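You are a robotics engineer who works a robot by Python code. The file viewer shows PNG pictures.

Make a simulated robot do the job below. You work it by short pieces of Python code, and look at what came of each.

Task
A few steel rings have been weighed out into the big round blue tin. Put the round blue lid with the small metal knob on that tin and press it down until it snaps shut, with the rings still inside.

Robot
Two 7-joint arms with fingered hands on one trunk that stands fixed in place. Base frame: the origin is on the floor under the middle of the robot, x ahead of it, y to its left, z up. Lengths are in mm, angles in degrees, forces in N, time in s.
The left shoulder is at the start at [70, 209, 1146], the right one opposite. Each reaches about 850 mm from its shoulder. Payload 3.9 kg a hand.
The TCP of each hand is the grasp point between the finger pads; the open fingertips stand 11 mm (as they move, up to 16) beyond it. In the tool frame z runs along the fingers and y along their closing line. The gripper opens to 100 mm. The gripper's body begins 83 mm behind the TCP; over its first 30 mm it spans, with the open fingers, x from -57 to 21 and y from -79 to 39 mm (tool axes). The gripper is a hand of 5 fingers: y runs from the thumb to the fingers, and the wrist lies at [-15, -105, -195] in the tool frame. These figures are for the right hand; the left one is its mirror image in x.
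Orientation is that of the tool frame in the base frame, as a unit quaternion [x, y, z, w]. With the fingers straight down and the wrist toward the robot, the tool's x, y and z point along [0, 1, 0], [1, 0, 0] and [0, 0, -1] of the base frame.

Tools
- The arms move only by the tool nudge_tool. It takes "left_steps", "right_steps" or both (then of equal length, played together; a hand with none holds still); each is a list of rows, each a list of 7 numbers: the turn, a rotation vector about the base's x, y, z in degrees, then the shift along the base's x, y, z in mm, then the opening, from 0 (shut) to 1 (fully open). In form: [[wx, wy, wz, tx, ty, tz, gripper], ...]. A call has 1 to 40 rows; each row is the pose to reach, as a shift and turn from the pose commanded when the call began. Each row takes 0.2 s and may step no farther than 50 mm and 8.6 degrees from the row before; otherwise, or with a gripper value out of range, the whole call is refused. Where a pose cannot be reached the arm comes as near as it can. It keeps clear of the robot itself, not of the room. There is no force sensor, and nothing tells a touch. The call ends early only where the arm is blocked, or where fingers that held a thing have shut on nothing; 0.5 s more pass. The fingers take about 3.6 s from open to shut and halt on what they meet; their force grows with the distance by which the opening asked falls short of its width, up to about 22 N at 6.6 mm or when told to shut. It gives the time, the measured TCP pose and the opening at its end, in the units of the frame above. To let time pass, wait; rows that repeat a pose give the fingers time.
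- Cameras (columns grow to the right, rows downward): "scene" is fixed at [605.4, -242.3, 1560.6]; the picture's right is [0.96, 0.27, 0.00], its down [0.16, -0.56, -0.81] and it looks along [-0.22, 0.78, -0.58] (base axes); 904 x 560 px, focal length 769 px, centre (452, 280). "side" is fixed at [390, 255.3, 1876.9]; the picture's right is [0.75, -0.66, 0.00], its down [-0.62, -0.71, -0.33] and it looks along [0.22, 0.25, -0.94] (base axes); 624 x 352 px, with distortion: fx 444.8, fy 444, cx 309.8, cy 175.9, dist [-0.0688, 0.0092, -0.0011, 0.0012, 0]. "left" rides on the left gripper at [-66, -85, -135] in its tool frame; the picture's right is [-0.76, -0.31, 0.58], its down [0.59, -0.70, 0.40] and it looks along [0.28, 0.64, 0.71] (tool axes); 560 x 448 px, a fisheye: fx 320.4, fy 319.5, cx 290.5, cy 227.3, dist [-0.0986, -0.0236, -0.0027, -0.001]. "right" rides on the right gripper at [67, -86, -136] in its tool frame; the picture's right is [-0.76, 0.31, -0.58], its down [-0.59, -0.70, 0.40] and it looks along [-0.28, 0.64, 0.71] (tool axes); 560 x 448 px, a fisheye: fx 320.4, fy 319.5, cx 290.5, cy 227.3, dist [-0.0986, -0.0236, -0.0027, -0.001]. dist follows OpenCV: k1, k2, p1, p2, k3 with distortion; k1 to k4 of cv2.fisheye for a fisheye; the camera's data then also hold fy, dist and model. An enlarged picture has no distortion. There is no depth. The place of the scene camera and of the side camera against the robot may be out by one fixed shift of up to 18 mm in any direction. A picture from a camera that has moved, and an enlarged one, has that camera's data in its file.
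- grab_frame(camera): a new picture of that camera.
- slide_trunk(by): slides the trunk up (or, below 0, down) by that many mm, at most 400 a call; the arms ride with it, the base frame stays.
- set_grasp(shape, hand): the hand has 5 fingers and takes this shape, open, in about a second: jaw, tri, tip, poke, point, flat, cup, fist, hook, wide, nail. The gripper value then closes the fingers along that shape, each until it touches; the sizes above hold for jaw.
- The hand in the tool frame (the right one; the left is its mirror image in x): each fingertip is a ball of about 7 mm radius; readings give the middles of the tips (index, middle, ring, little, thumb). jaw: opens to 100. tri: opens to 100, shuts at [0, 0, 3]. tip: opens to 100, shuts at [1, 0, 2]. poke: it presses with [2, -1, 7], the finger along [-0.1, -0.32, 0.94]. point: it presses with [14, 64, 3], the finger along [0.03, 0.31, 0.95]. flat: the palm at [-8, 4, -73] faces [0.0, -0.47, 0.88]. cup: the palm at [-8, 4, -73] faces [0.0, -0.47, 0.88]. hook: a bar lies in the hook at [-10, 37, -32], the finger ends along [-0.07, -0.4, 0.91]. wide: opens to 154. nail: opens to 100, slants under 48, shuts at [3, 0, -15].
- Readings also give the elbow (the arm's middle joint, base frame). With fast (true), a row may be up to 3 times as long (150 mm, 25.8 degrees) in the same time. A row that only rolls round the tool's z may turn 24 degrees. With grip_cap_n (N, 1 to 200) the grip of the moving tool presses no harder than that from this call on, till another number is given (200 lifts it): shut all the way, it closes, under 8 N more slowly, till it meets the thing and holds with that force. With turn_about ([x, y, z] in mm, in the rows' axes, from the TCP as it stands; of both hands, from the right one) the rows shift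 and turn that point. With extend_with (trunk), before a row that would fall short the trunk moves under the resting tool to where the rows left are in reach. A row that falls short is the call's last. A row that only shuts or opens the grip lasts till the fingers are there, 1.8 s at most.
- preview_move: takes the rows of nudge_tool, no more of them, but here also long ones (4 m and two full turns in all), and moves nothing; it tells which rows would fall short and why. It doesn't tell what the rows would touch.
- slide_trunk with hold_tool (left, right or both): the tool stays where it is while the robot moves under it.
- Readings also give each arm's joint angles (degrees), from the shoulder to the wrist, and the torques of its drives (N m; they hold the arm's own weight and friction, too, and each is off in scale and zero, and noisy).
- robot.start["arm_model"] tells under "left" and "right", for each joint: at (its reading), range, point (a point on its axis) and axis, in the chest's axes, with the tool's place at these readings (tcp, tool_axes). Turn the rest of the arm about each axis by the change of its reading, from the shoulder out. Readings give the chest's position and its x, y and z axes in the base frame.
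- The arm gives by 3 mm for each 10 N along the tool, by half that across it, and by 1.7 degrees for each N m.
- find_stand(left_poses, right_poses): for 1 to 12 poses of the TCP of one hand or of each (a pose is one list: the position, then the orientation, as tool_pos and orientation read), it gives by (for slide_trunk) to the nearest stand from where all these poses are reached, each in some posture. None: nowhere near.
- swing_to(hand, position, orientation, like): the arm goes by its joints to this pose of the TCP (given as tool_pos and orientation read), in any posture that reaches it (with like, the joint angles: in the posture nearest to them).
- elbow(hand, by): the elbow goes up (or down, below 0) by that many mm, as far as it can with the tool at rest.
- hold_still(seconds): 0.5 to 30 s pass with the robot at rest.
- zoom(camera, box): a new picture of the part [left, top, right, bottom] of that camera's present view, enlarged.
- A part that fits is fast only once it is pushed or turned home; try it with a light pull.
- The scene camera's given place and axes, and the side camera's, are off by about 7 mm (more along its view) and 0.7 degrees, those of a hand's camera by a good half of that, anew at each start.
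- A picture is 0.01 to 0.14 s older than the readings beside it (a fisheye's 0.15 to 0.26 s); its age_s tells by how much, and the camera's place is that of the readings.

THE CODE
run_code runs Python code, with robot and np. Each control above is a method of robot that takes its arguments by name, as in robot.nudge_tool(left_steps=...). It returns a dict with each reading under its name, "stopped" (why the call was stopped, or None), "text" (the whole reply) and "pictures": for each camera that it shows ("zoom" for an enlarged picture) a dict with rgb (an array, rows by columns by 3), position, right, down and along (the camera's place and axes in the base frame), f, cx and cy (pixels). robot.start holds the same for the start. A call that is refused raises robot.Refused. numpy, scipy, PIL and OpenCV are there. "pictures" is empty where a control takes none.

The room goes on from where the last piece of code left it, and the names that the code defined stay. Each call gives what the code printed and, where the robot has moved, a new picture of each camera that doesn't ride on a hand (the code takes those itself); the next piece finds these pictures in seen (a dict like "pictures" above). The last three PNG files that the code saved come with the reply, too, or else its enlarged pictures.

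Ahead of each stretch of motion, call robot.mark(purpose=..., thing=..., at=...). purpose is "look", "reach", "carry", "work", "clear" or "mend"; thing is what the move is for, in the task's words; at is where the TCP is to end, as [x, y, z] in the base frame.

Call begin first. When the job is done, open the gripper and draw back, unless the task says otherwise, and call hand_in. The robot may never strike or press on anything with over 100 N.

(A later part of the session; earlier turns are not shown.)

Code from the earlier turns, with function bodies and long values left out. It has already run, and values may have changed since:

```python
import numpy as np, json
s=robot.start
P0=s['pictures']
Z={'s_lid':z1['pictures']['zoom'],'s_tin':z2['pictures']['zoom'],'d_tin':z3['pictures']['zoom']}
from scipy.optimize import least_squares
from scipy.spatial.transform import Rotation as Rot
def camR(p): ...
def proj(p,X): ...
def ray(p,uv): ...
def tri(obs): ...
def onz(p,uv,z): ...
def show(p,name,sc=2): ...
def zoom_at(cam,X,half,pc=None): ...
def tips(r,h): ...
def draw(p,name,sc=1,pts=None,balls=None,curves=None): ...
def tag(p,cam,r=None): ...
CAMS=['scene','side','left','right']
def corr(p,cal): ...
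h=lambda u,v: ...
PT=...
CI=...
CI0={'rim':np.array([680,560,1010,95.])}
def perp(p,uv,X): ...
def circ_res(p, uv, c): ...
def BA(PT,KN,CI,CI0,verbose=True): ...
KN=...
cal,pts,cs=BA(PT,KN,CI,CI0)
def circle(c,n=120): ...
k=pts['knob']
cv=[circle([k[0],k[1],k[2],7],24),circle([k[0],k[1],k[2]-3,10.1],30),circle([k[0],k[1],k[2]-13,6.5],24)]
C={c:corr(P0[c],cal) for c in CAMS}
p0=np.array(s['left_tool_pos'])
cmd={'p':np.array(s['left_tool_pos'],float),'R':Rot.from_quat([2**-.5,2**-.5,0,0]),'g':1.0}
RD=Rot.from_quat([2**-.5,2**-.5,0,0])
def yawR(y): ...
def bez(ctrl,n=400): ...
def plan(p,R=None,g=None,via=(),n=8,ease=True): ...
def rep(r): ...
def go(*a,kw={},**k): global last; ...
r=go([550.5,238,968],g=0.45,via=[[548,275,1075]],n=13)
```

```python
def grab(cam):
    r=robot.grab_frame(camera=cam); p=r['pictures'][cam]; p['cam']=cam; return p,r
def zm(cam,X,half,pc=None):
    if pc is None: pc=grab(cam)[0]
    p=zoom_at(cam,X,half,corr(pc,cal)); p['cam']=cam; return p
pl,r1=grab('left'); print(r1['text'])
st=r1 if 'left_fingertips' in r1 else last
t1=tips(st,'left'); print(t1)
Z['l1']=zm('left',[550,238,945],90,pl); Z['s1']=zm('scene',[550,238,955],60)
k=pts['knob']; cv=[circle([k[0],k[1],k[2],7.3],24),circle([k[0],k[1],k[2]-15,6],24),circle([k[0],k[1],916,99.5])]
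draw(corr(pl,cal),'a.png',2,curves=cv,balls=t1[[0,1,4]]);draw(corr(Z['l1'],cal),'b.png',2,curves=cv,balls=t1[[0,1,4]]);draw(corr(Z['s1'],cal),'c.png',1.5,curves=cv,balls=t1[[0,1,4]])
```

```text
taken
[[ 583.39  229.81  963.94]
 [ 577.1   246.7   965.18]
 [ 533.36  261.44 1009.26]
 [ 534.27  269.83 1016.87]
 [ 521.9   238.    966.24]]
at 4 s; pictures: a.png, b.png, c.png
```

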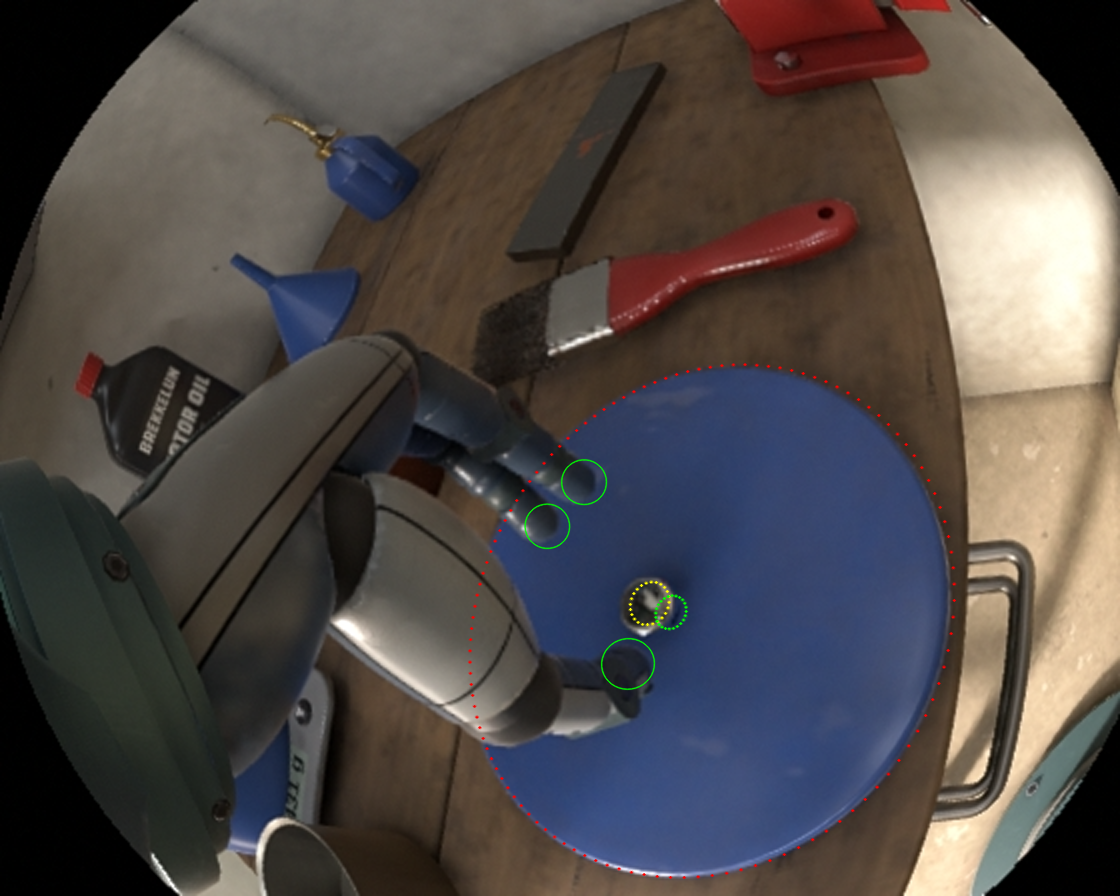

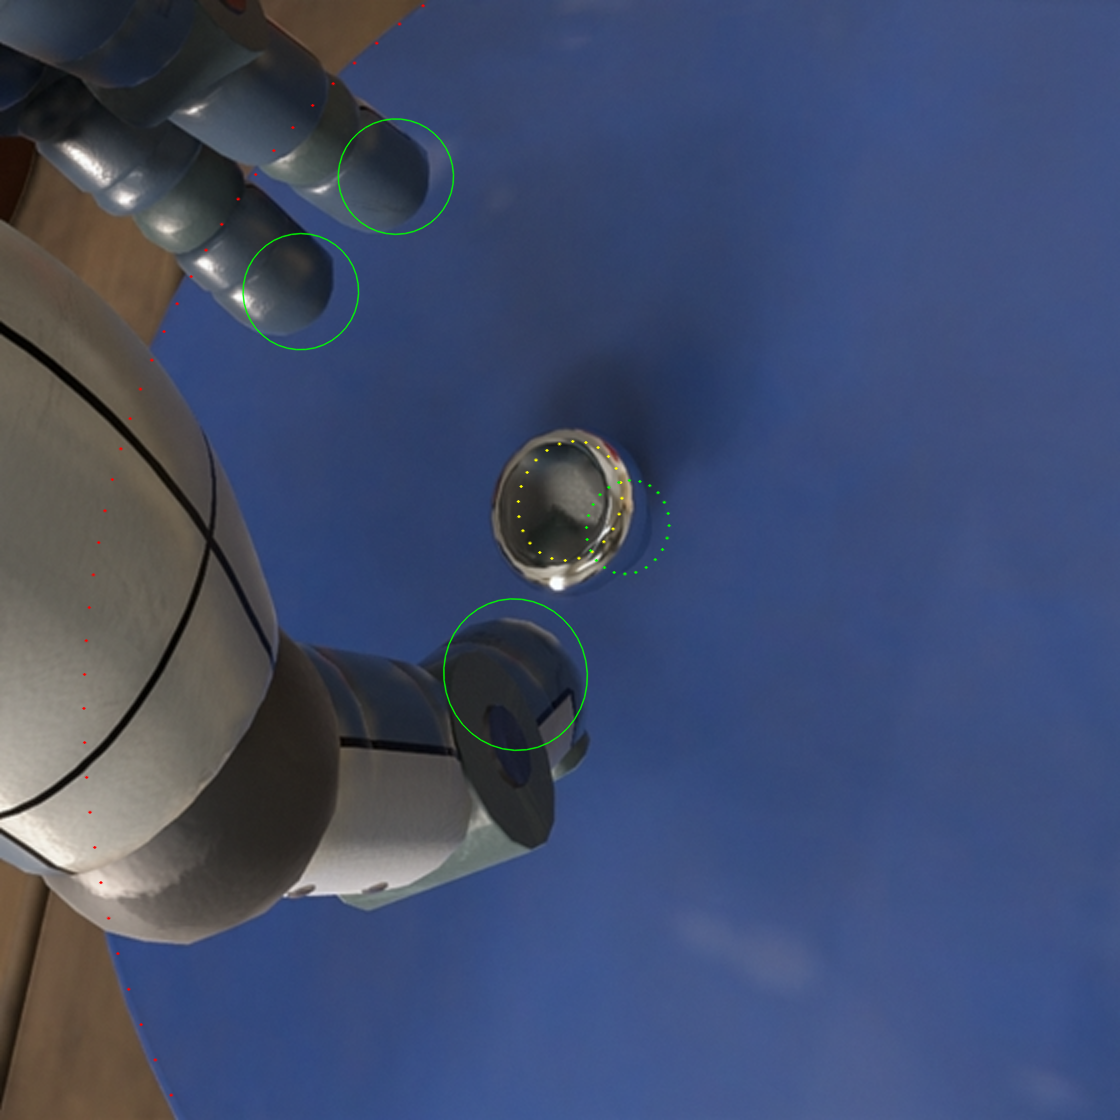

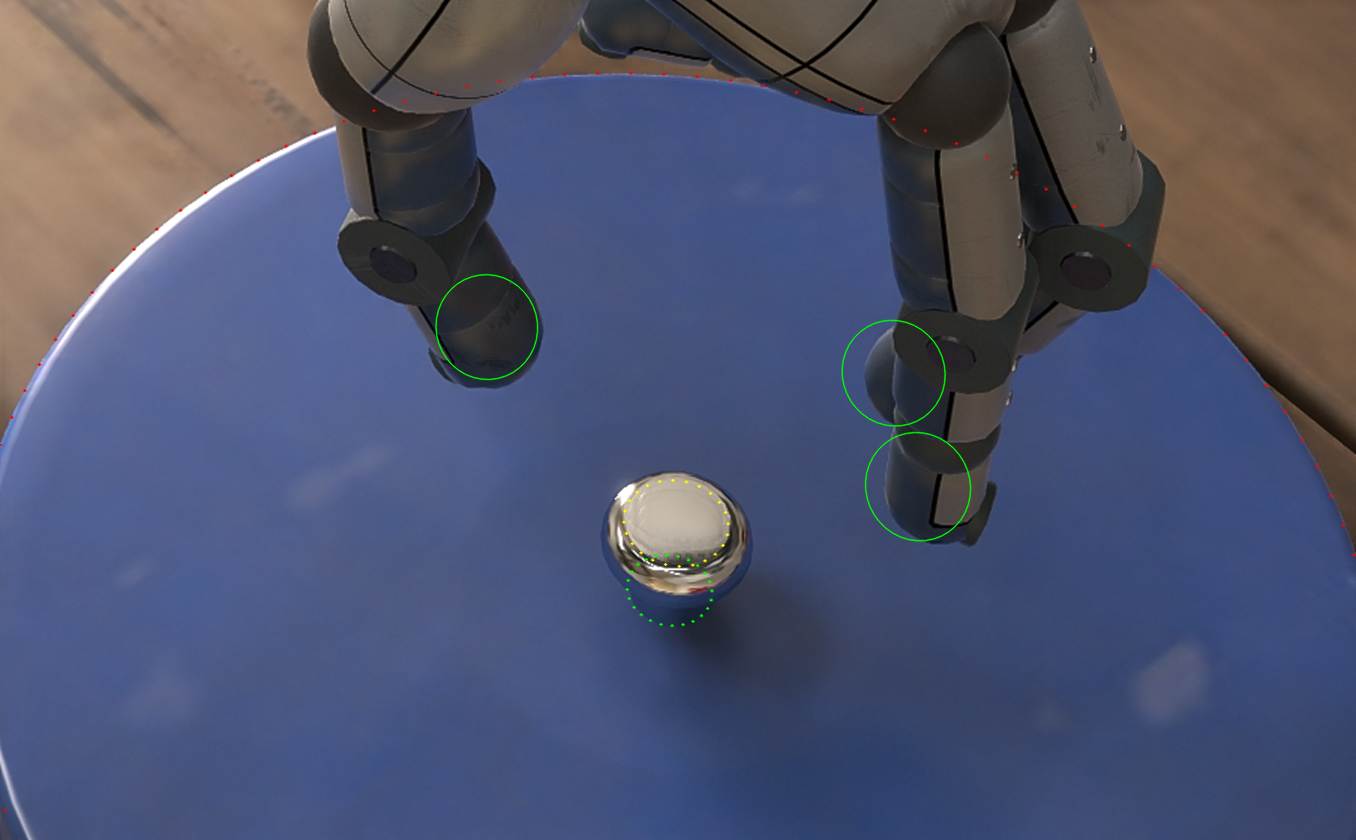

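```python
PL1=pl
PT['knob']+=[(Z['l1'],h(554,501))]
PT['hole']+=[(pl,h(826,212))]
PT['T']+=[(pl,h(305,711))]
PT['scuff2']=[(Z['s_lid'],(257,360)),(Z['r_lid'],h(418,555)),(Z['d_lid'],h(504,434)),(Z['l_lid'],h(545,953)),(Z['l1'],h(780,962))]
KN+=[(Z['s1'],(490/1.5,335/1.5),t1[4],1.2),(Z['s1'],(937/1.5,491/1.5),t1[0],1.2),(Z['l1'],h(375,176),t1[0],1.0),(Z['l1'],h(279,279),t1[1],1.0),(Z['l1'],h(510,692),t1[4],1.0)]
cal,pts,cs=BA(PT,KN,CI,CI0)
print({a:(b if a!='rgb' else b.shape) for a,b in pl.items()})
print(robot.preview_move(left_steps=[[0,0,0,0,0,0,0.45]])['text'])
```

```text
cost 41.13195015734475 shift [ 5.23  1.99 -2.51]
scene [ 3.68  4.49  1.31 -0.42 -0.06 -0.4 ] [2.15 1.87 1.64 0.13 0.14 0.13]
side [ 2.84 -8.3   3.68 -0.22 -0.23 -0.15] [3.36 3.32 1.42 0.21 0.2  0.1 ]
left [  0.31  -2.48 -11.26   0.12  -0.12   0.15] [0.57 0.75 0.89 0.16 0.12 0.09]
right [-0.2   4.9  -2.43  0.17  0.25  0.07] [0.63 0.69 1.16 0.1  0.1  0.1 ]
knob [549.88 238.22 935.12] [0.65 0.6  1.02] [0.2, 0.1, 0.3, 0.4, 0.5]
T [605.92 470.91 921.7 ] [0.71 0.77 1.01] [0.2, 0.4, 0.3, 0.1, 2.4]
ringA [619.16 623.42 941.44] [0.87 1.2  1.25] [0.4, 0.2, 0.5]
ringB [644.46 571.05 939.9 ] [1.19 0.98 1.74] [0.0, 0.0]
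washer [364.64 321.28 917.3 ] [0.66 0.86 1.5 ] [0.1, 0.1, 0.3]
hole [659.57  91.17 916.91] [1.21 1.   1.76] [0.2, 0.1, 0.7]
corner [272.1  299.78 905.64] [1.4  2.31 3.08] [0.2, 1.3]
crack [513.68 661.07 898.72] [0.93 1.41 1.68] [0.2, 0.2, 0.4]
scuff [620.06 243.82 919.06] [0.77 0.68 1.12] [0.1, 0.2, 0.4, 0.1]
scuff2 [497.63 241.84 918.74] [0.61 0.61 1.08] [0.8, 0.6, 0.1, 0.4, 0.6]
KN [0.4, 1.5, 1.8, 2.8, 2.3, 0.6, 1.7, 0.9, 0.8, 1.0, 0.3, 0.6, 1.2, 0.3, 1.8, 0.3, 1.9, 1.8, 2.6, 1.9]
rim [ 618.98  587.67 1004.13   96.98] [0.66 0.75 0.81 0.22] [0.34, 0.33, 0.36, 0.35]
{'position': array([ 465.6,  172.5, 1101.7]), 'right': array([-0.31, -0.76, -0.58]), 'down': array([-0.7 ,  0.59, -0.4 ]), 'along': array([ 0.64,  0.28, -0.71]), 'f': 320.4, 'cx': 290.5, 'cy': 227.3, 'fy': 319.5, 'dist': array([-0.1 , -0.02, -0.  , -0.  ]), 'model': 'fisheye', 'age_s': 0.193, 'rgb': (448, 560, 3), 'cam': 'left'}
every row is in reach
left fingertips at the last pose, as now bent (base frame): [[583.0, 229.0, 963.0], [577.0, 246.0, 964.0], [533.0, 261.0, 1008.0], [534.0, 270.0, 1016.0], [522.0, 237.0, 965.0]]
at 4 s; pictures: scene, side
```

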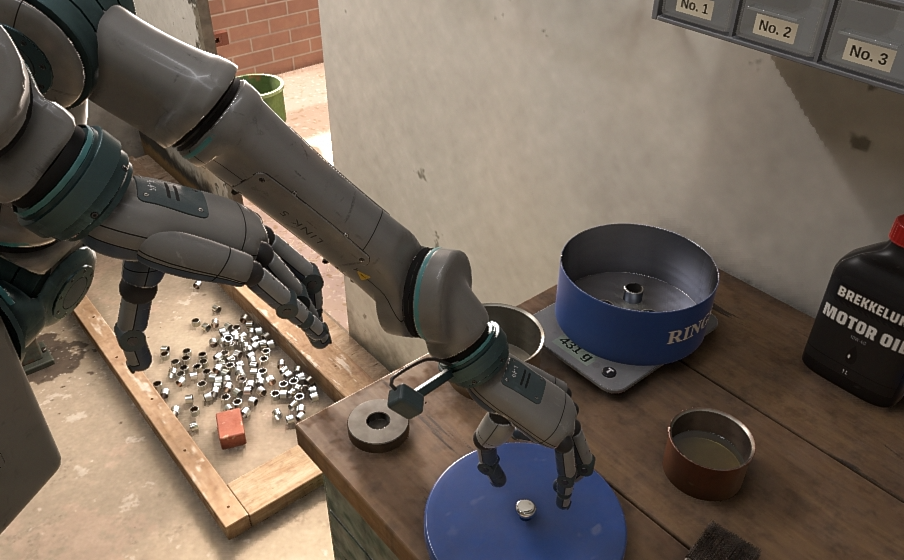

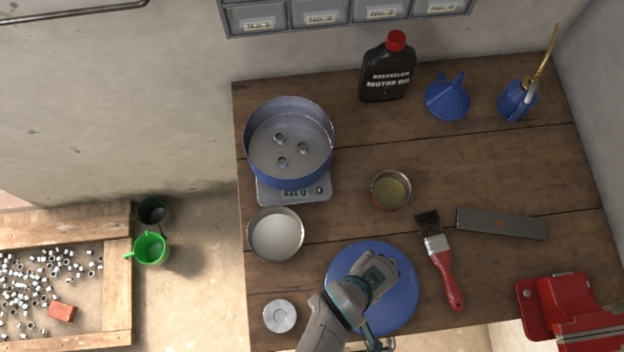

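```python
robot.mark(purpose='reach',thing='the small metal knob of the round blue lid',at=[549.5,238,932.5])
rows,p,R,g=plan([549.5,238,932.5],g=0.32,n=5)
rows+=[rows[-1][:6]+[0.0]]
r=robot.nudge_tool(left_steps=rows); cmd.update(p=p,g=0.0); last=r; rep(r)
pl,_=grab('left'); t2=tips(r,'left'); print(t2)
Z['l2']=zm('left',[550,238,932],60,pl); Z['s2']=zm('scene',[550,238,935],50)
k=pts['knob']; cv=[circle([k[0],k[1],k[2],7.3],24),circle([k[0],k[1],k[2]-15,6],24),circle([k[0],k[1],917,99.5])]
draw(corr(pl,cal),'a.png',2,curves=cv,balls=t2[[0,1,4]]);draw(corr(Z['l2'],cal),'b.png',2,curves=cv,balls=t2[[0,1,4]]);draw(corr(Z['s2'],cal),'c.png',1.5,curves=cv,balls=t2[[0,1,4]])
```

```text
t 7.0 stopped None cmd [549.5 238.  932.5] pos [549.0, 237.9, 932.3] rot err [0.08 0.08 0.  ] w 13.7
 tips [[-9.4, 10.8, 3.3], [9.1, 8.6, 2.9], [22.9, -18.7, -47.1], [31.0, -16.6, -56.4], [-0.2, -17.7, 1.2]]
 q [151.0, -5.3, -9.9, 117.4, -78.7, 13.4, 72.4] tau [13.88, -0.62, -1.51, -6.18, 0.14, 0.23, 0.06] elbow [235.4, 186.1, 1384.3] chest [-0.6, -0.2, 1147.6] right [353.5, 101.1, 1215.2]
[[559.8  228.5  928.97]
 [557.6  247.   929.4 ]
 [530.37 260.73 979.46]
 [532.48 268.82 988.77]
 [531.3  237.7  931.12]]
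at 7 s; pictures: scene, side, a.png, b.png, c.png
```

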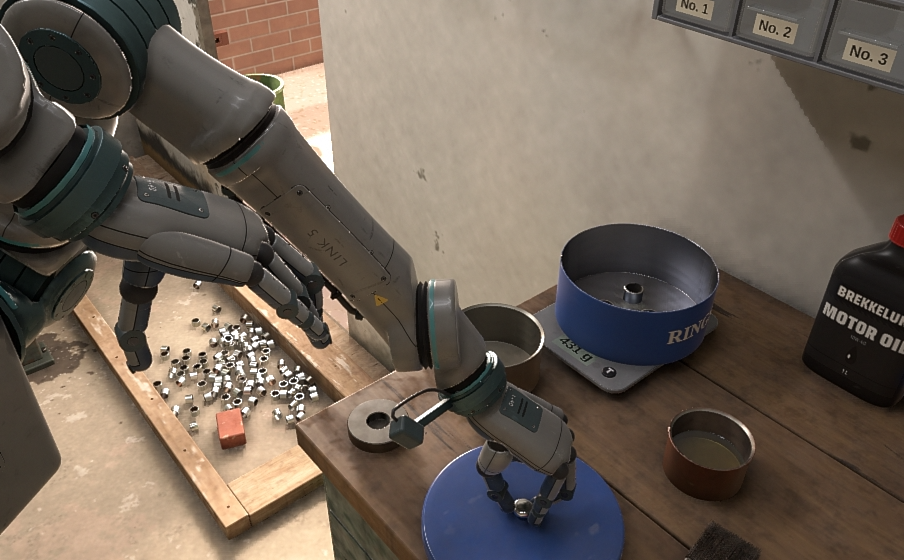

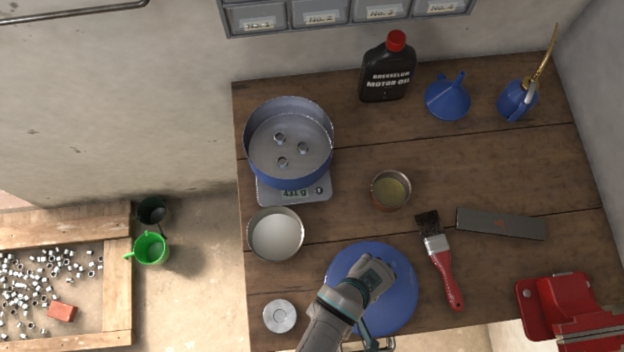

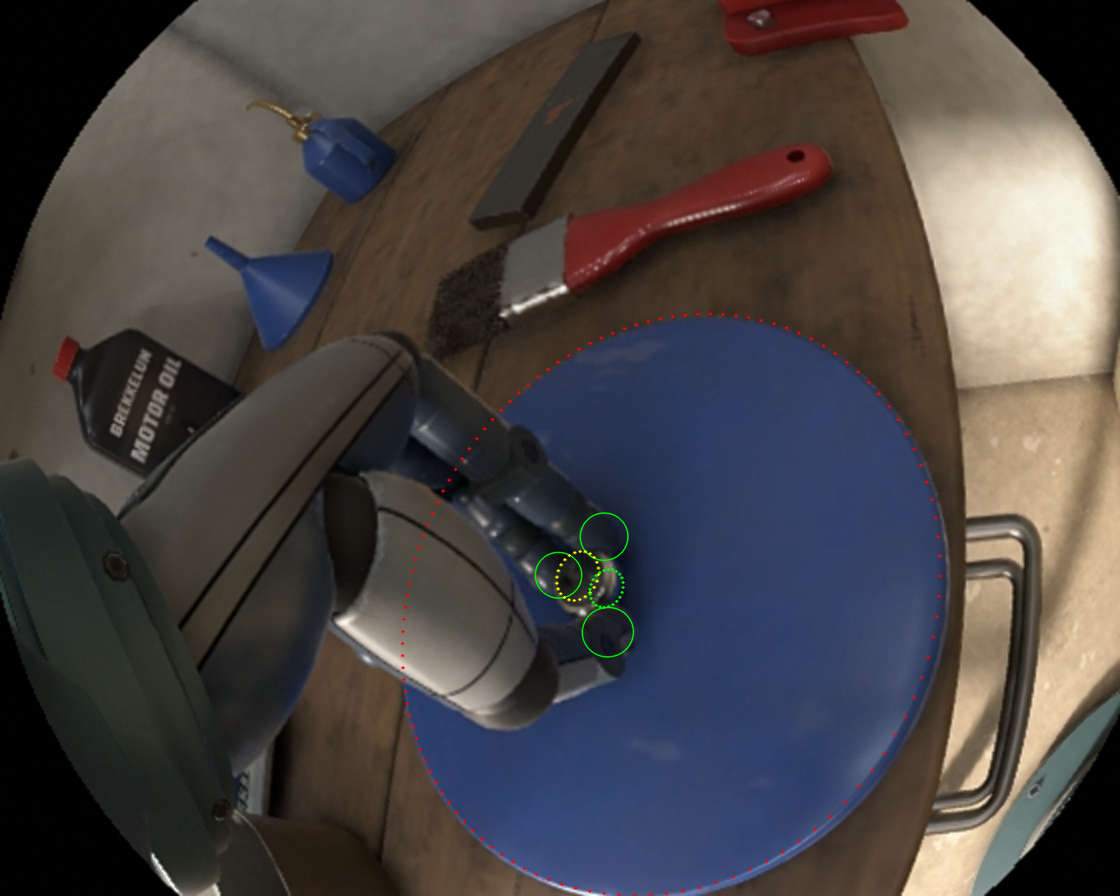

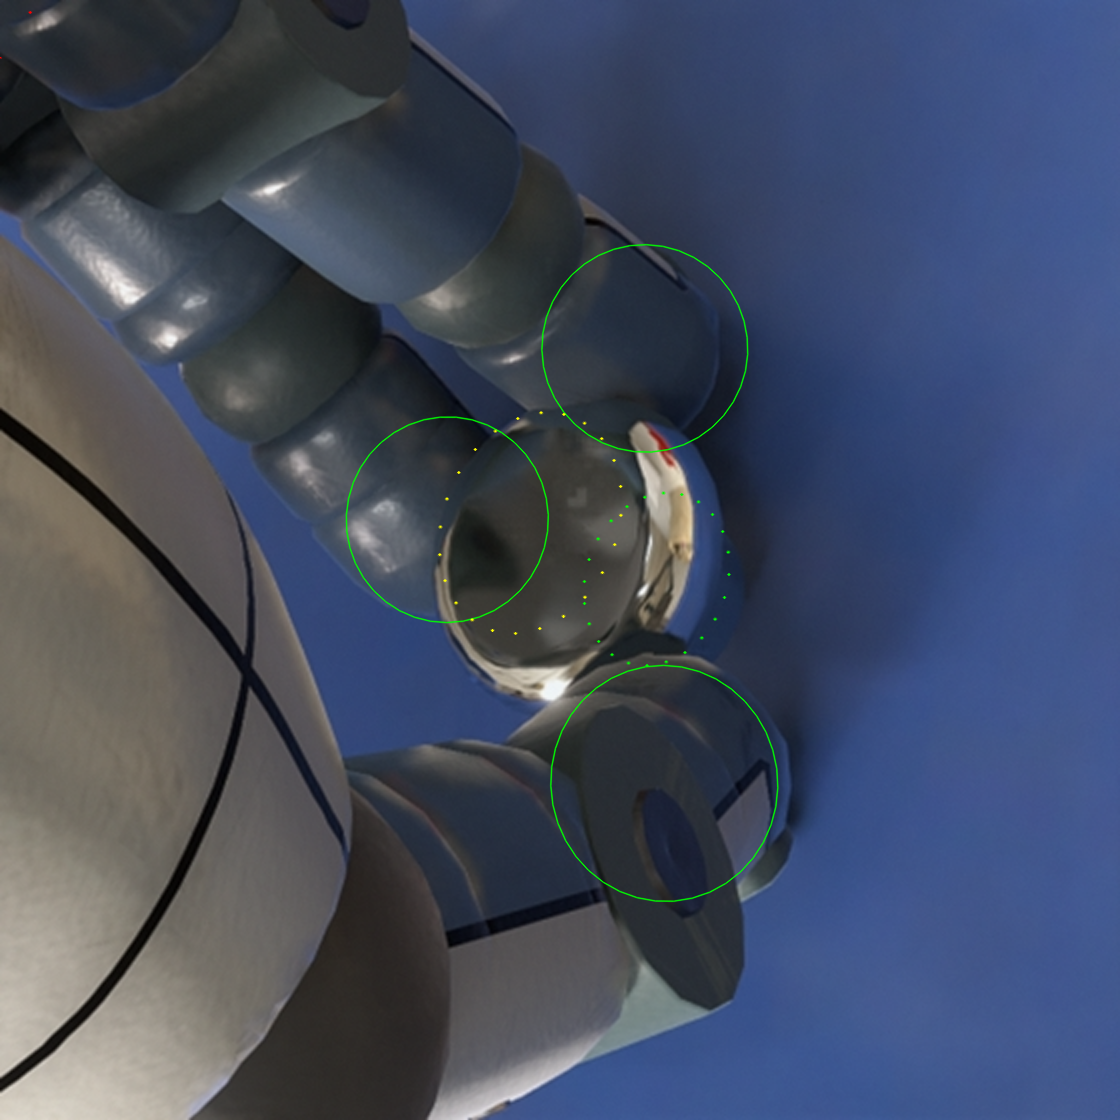

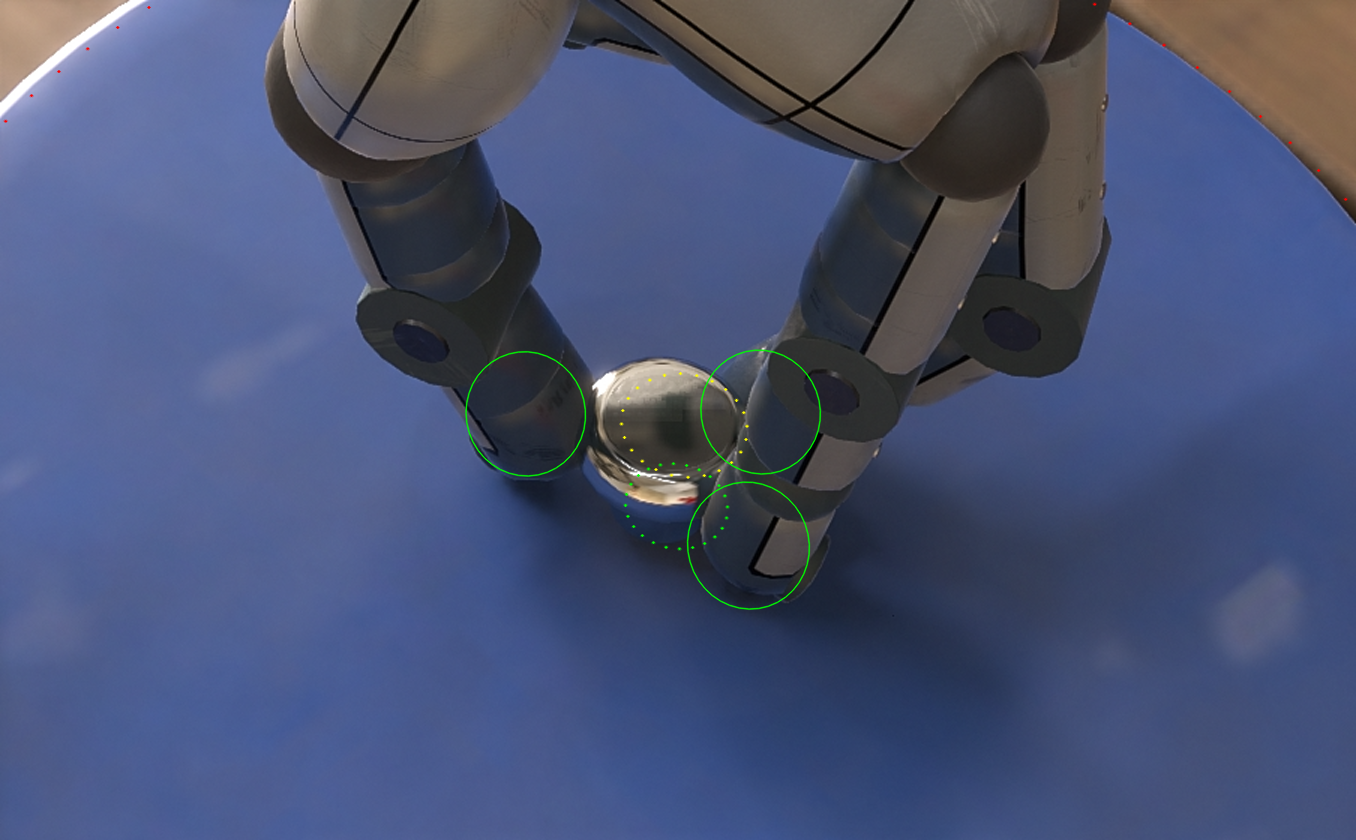

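```python
robot.mark(purpose='carry',thing='the round blue lid, to the big round blue tin',at=[622,589,1036])
r=go([553,256,1005],via=[[549.5,238,975]],n=6)
pl,_=grab('left'); t3=tips(r,'left'); pr,_=grab('right')
c0=np.array(r['left_tool_pos'])+[-2,0,-15]
Z['s3']=zm('scene',c0,125); Z['d3']=zm('side',c0,62); Z['r3']=zm('right',c0,75,pr); PL3=pl
cv=[circle([*c0,99.5]),circle([c0[0],c0[1],c0[2]-15,99.5])]
draw(corr(pl,cal),'a.png',2,curves=cv);draw(corr(Z['r3'],cal),'b.png',2,curves=cv);draw(corr(Z['s3'],cal),'c.png',1.5,curves=cv)
```

```text
t 8.8 stopped None cmd [ 553.  256. 1005.] pos [552.6, 255.6, 1004.5] rot err [0.08 0.08 0.  ] w 8.6
 tips [[-10.3, 11.4, 2.4], [11.7, 3.5, 2.4], [23.9, -19.0, -55.0], [32.2, -17.0, -63.4], [0.0, -15.0, 1.7]]
 q [158.2, -13.2, -17.4, 115.4, -114.7, 26.3, 104.8] tau [13.71, -0.35, -2.92, -6.78, 0.27, -0.08, 0.09] elbow [200.7, 150.4, 1398.8] chest [0.1, -0.2, 1146.6] right [353.6, 101.2, 1215.2]
at 9 s; pictures: scene, side, a.png, b.png, c.png
```

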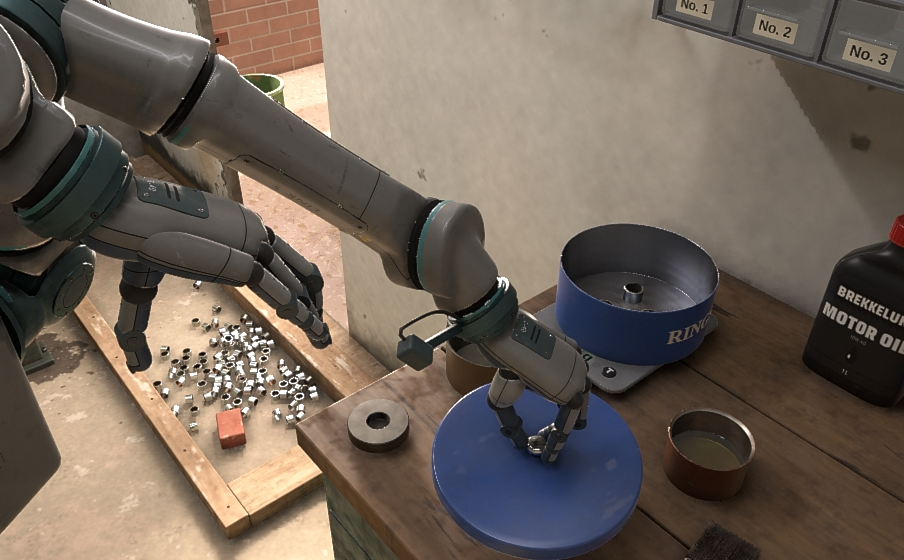

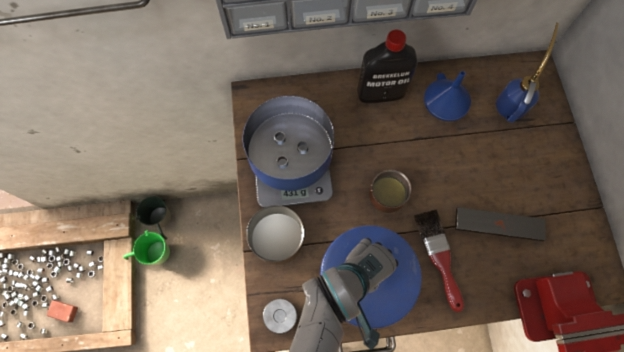

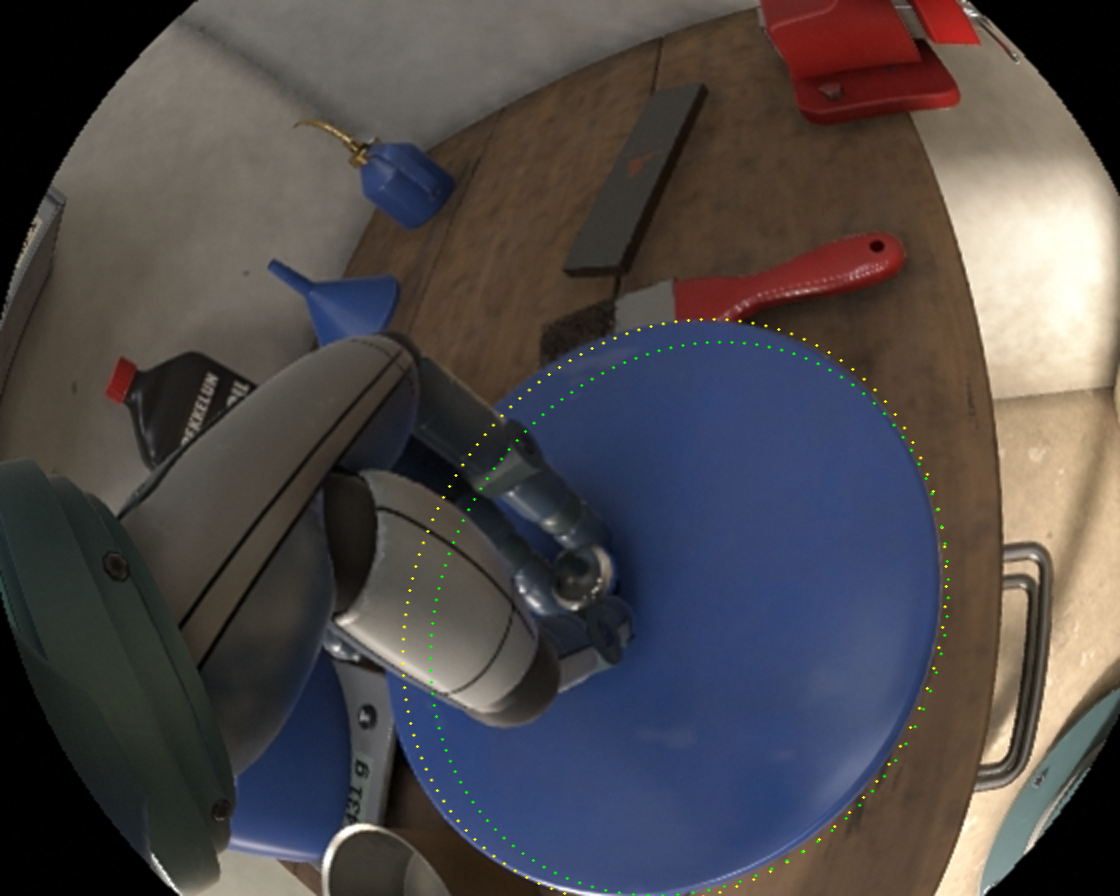

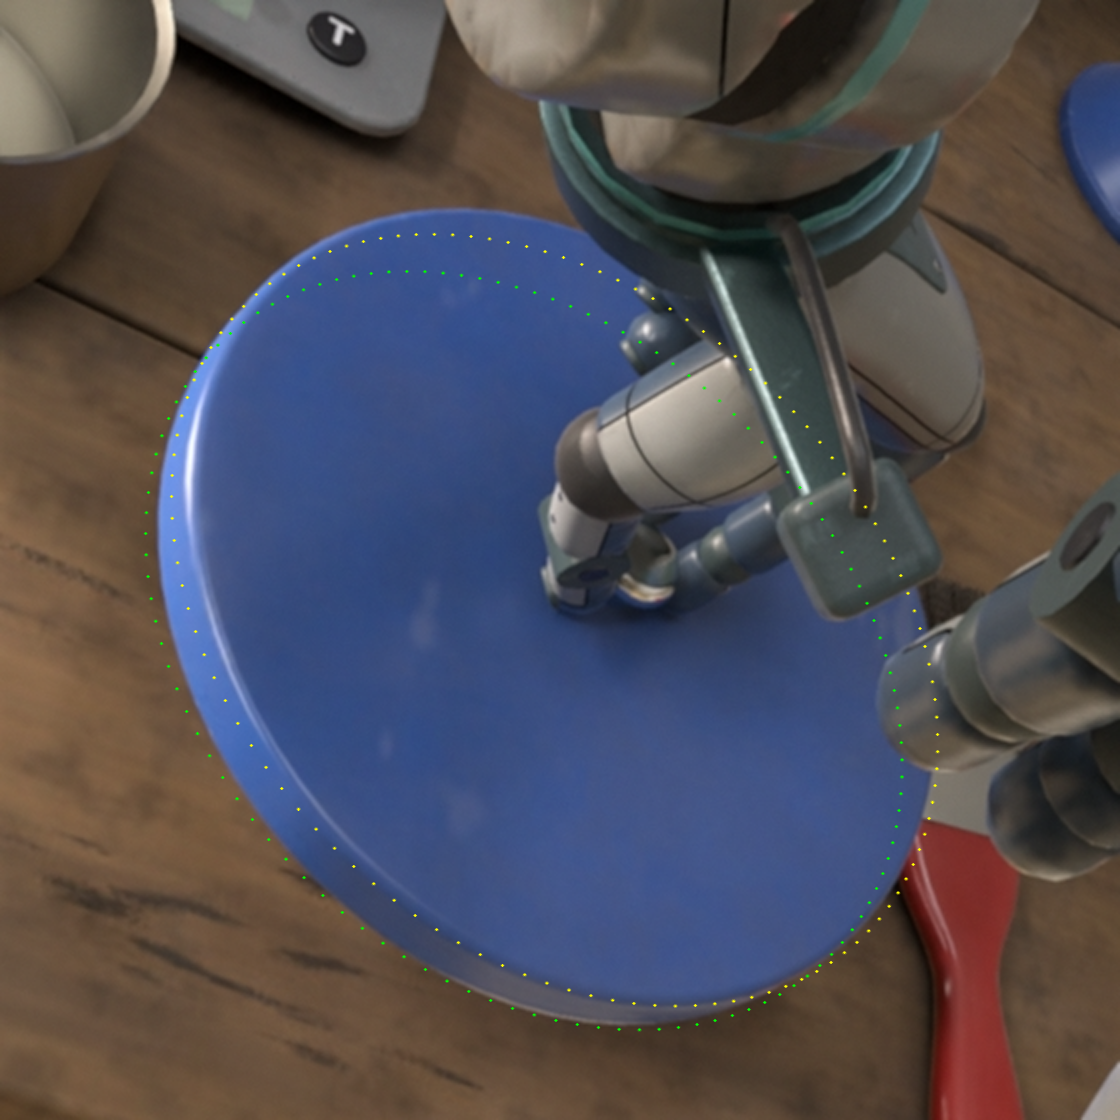

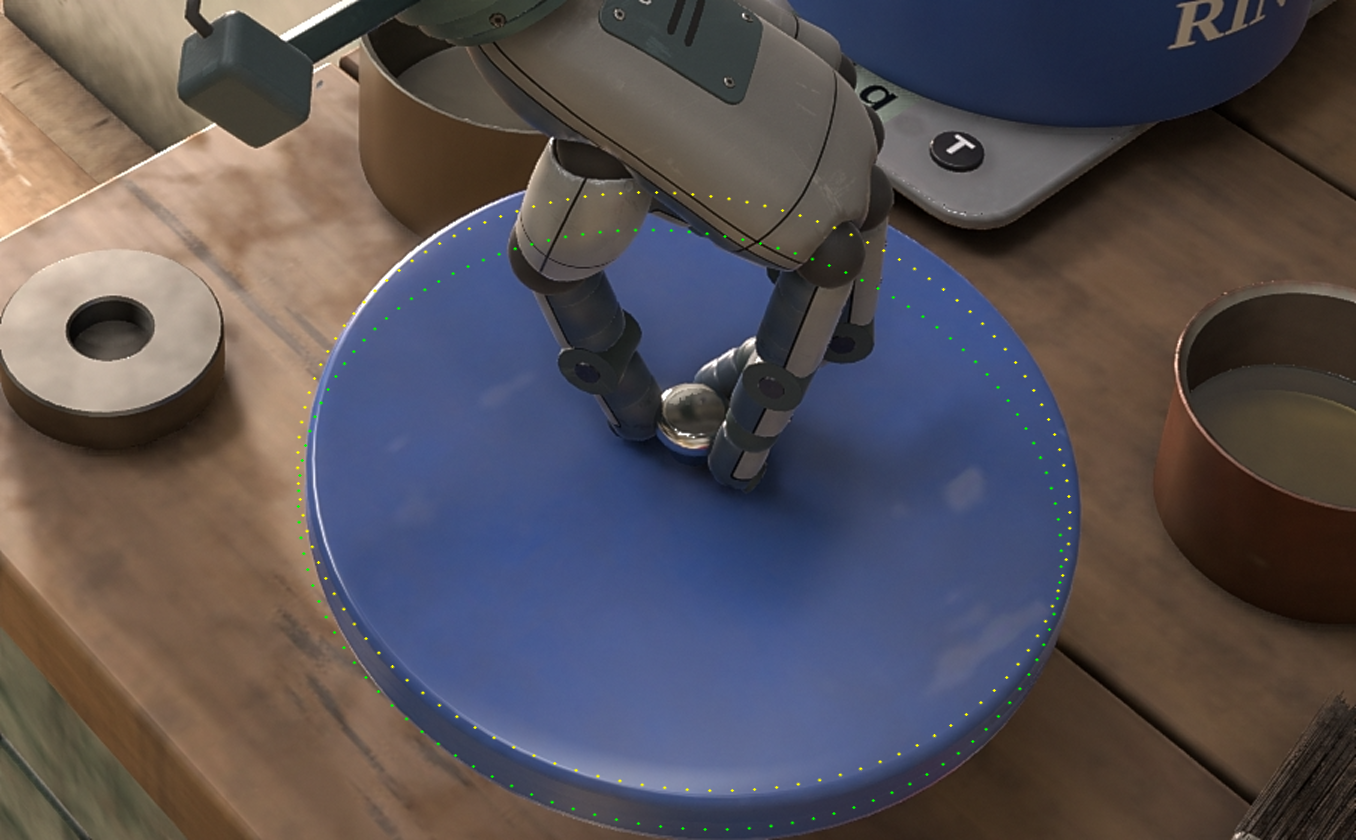

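```python
from scipy.ndimage import map_coordinates, gaussian_filter1d
from scipy.spatial import ConvexHull
SH=np.array([99.6,17.5,2.5])  # radius, height at the edge, edge rounding
def lidR(x): return Rot.from_rotvec(np.radians([x[3],x[4],0]))
def supp(m,x,sh):
    n=lidR(x).apply([0,0,1.]); mz=m@n; mr=np.sqrt(np.maximum(0,1-mz**2))
    return m@x[:3]+np.maximum(sh[0]*mr,(sh[0]-sh[2])*mr+(sh[1]-sh[2])*mz+sh[2])
def lid_pts(x,sh,n=360):
    t=np.linspace(0,2*np.pi,n,endpoint=False); prof=[(sh[0],0)]+[(sh[0]-sh[2]+sh[2]*np.cos(a),sh[1]-sh[2]+sh[2]*np.sin(a)) for a in np.linspace(0,np.pi/2,5)]
    return lidR(x).apply(np.concatenate([np.c_[r_*np.cos(t),r_*np.sin(t),np.full(n,z_)] for r_,z_ in prof]))+x[:3]
def sil(p,x,sh,n=200):
    X=lid_pts(x,sh); d=X-p['position']; a=x[:3]-p['position']; a/=np.linalg.norm(a); e1=np.cross(a,[1,0.3,0]);e1/=np.linalg.norm(e1);e2=np.cross(a,e1)
    uv=np.c_[d@e1,d@e2]/(d@a)[:,None]; v=ConvexHull(uv).vertices; H=X[np.r_[v,v[0]]]
    L=np.r_[0,np.cumsum(np.linalg.norm(np.diff(uv[np.r_[v,v[0]]],axis=0),axis=1))]
    q=np.linspace(0,L[-1],n,endpoint=False); return np.stack([np.interp(q,L,H[:,j]) for j in range(3)],1)
def edges(p,x,sh,wmm=6,n=200):
    S=sil(p,x,sh,n); U=proj(p,S); T=np.roll(U,-1,0)-np.roll(U,1,0); T/=np.linalg.norm(T,axis=1)[:,None]; N=np.c_[T[:,1],-T[:,0]]
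    if np.mean(((U-U.mean(0))*N).sum(1))<0: N=-N
    im=p['rgb'].astype(float); bl=im[...,2]-im[...,0]; H,W=bl.shape; out=[]
    for u,nn,X in zip(U,N,S):
        w=max(5,wmm*p['f']/((X-p['position'])@p['along'] if 'model' not in p else np.linalg.norm(X-p['position']))); t=np.arange(-w-4,w+4,0.25); q=u+t[:,None]*nn
        if q.min()<1 or q[:,0].max()>W-1 or q[:,1].max()>H-1: continue
        v=map_coordinates(bl,[q[:,1]-.5,q[:,0]-.5],order=1); g=gaussian_filter1d(v,4,order=1); i=16+np.argmin(g[16:-16])
        if v[i-14:i-8].mean()>22 and v[i+8:i+14].mean()<-12: out.append(q[i])
    return np.array(out).reshape(-1,2)
def bestm(p,uv,x,sh):
    d=ray(p,uv); e1=np.cross(d,[1,0.3,0]);e1/=np.linalg.norm(e1,axis=1)[:,None];e2=np.cross(d,e1)
    t=np.linspace(0,2*np.pi,720,endpoint=False); M=e1[:,None]*np.cos(t)[None,:,None]+e2[:,None]*np.sin(t)[None,:,None]
    v=(M.reshape(-1,3)@p['position']-supp(M.reshape(-1,3),x,sh)).reshape(len(d),-1); return M[np.arange(len(d)),v.argmax(1)]
def fitlid(pics,x,sh=None,free=False,ws=(9,5,3,2),verbose=True):
    sh=SH.copy() if sh is None else sh.copy(); x=np.array(x,float); ps=[corr(p,cal) for p in pics]
    for w in ws:
        E=[edges(p,x,sh,w) for p in ps]
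        for it in range(2):
            Ms=[bestm(p,e,x,sh) if len(e) else np.zeros((0,3)) for p,e in zip(ps,E)]
            def rs(y):
                s_=np.r_[y[5:7],sh[2]] if free else sh
                return [m@p['position']-supp(m,y[:5],s_) for p,m in zip(ps,Ms)]
            o=least_squares(lambda y:np.concatenate(rs(y)),np.r_[x,sh[:2]] if free else x,loss='cauchy',f_scale=w/6)
            x=o.x[:5]
            if free: sh[:2]=o.x[5:7]
    if verbose: print('lid',x,sh,[(p['cam'],len(v),round(float(np.median(v)),2),round(float(np.median(np.abs(v))),2)) for p,v in zip(ps,rs(o.x)) if len(v)])
    return x,sh,E
x0,SH,E0=fitlid([Z['s_lid'],Z['d_lid'],Z['l_lid'],Z['r_lid'],PL1],[550,238,901,0,0],free=True)
x3,_,E3=fitlid([Z['s3'],Z['d3'],Z['r3'],PL3],[552,257,975,4,0])
_=fitlid([Z['s3'],Z['d3'],Z['r3']],x3);_=fitlid([Z['s3'],Z['r3']],x3)
Z['l3']=zm('left',np.array(last['left_tool_pos']),60)
draw(corr(Z['l3'],cal),'a.png',2,balls=t3[[0,1,4]])
for nm,key,sc in [('b.png','r3',2),('c.png','s3',1.5)]:
    p=corr(Z[key],cal); draw(p,nm,sc,curves=[sil(p,x3,SH)])
```

```text
lid [549.9  238.54 902.05  -0.13  -0.15] [99.65 15.61  2.5 ] [('scene', 100, 0.05, 0.07), ('side', 199, 0.11, 0.15), ('left', 193, 0.0, 0.03), ('right', 178, -0.14, 0.15), ('left', 157, -0.24, 0.45)]
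lid [552.38 257.55 976.84   4.48  -0.02] [99.65 15.61  2.5 ] [('scene', 99, 0.11, 0.17), ('side', 157, -0.13, 0.29), ('right', 117, -0.05, 0.13), ('left', 115, -0.33, 0.64)]
lid [552.2  257.52 976.95   4.63   0.14] [99.65 15.61  2.5 ] [('scene', 94, 0.06, 0.22), ('side', 157, 0.01, 0.18), ('right', 117, -0.1, 0.11)]
lid [552.56 257.75 976.51   4.69   0.02] [99.65 15.61  2.5 ] [('scene', 99, 0.09, 0.17), ('right', 117, -0.03, 0.11)]
at 9 s; pictures: a.png, b.png, c.png
```

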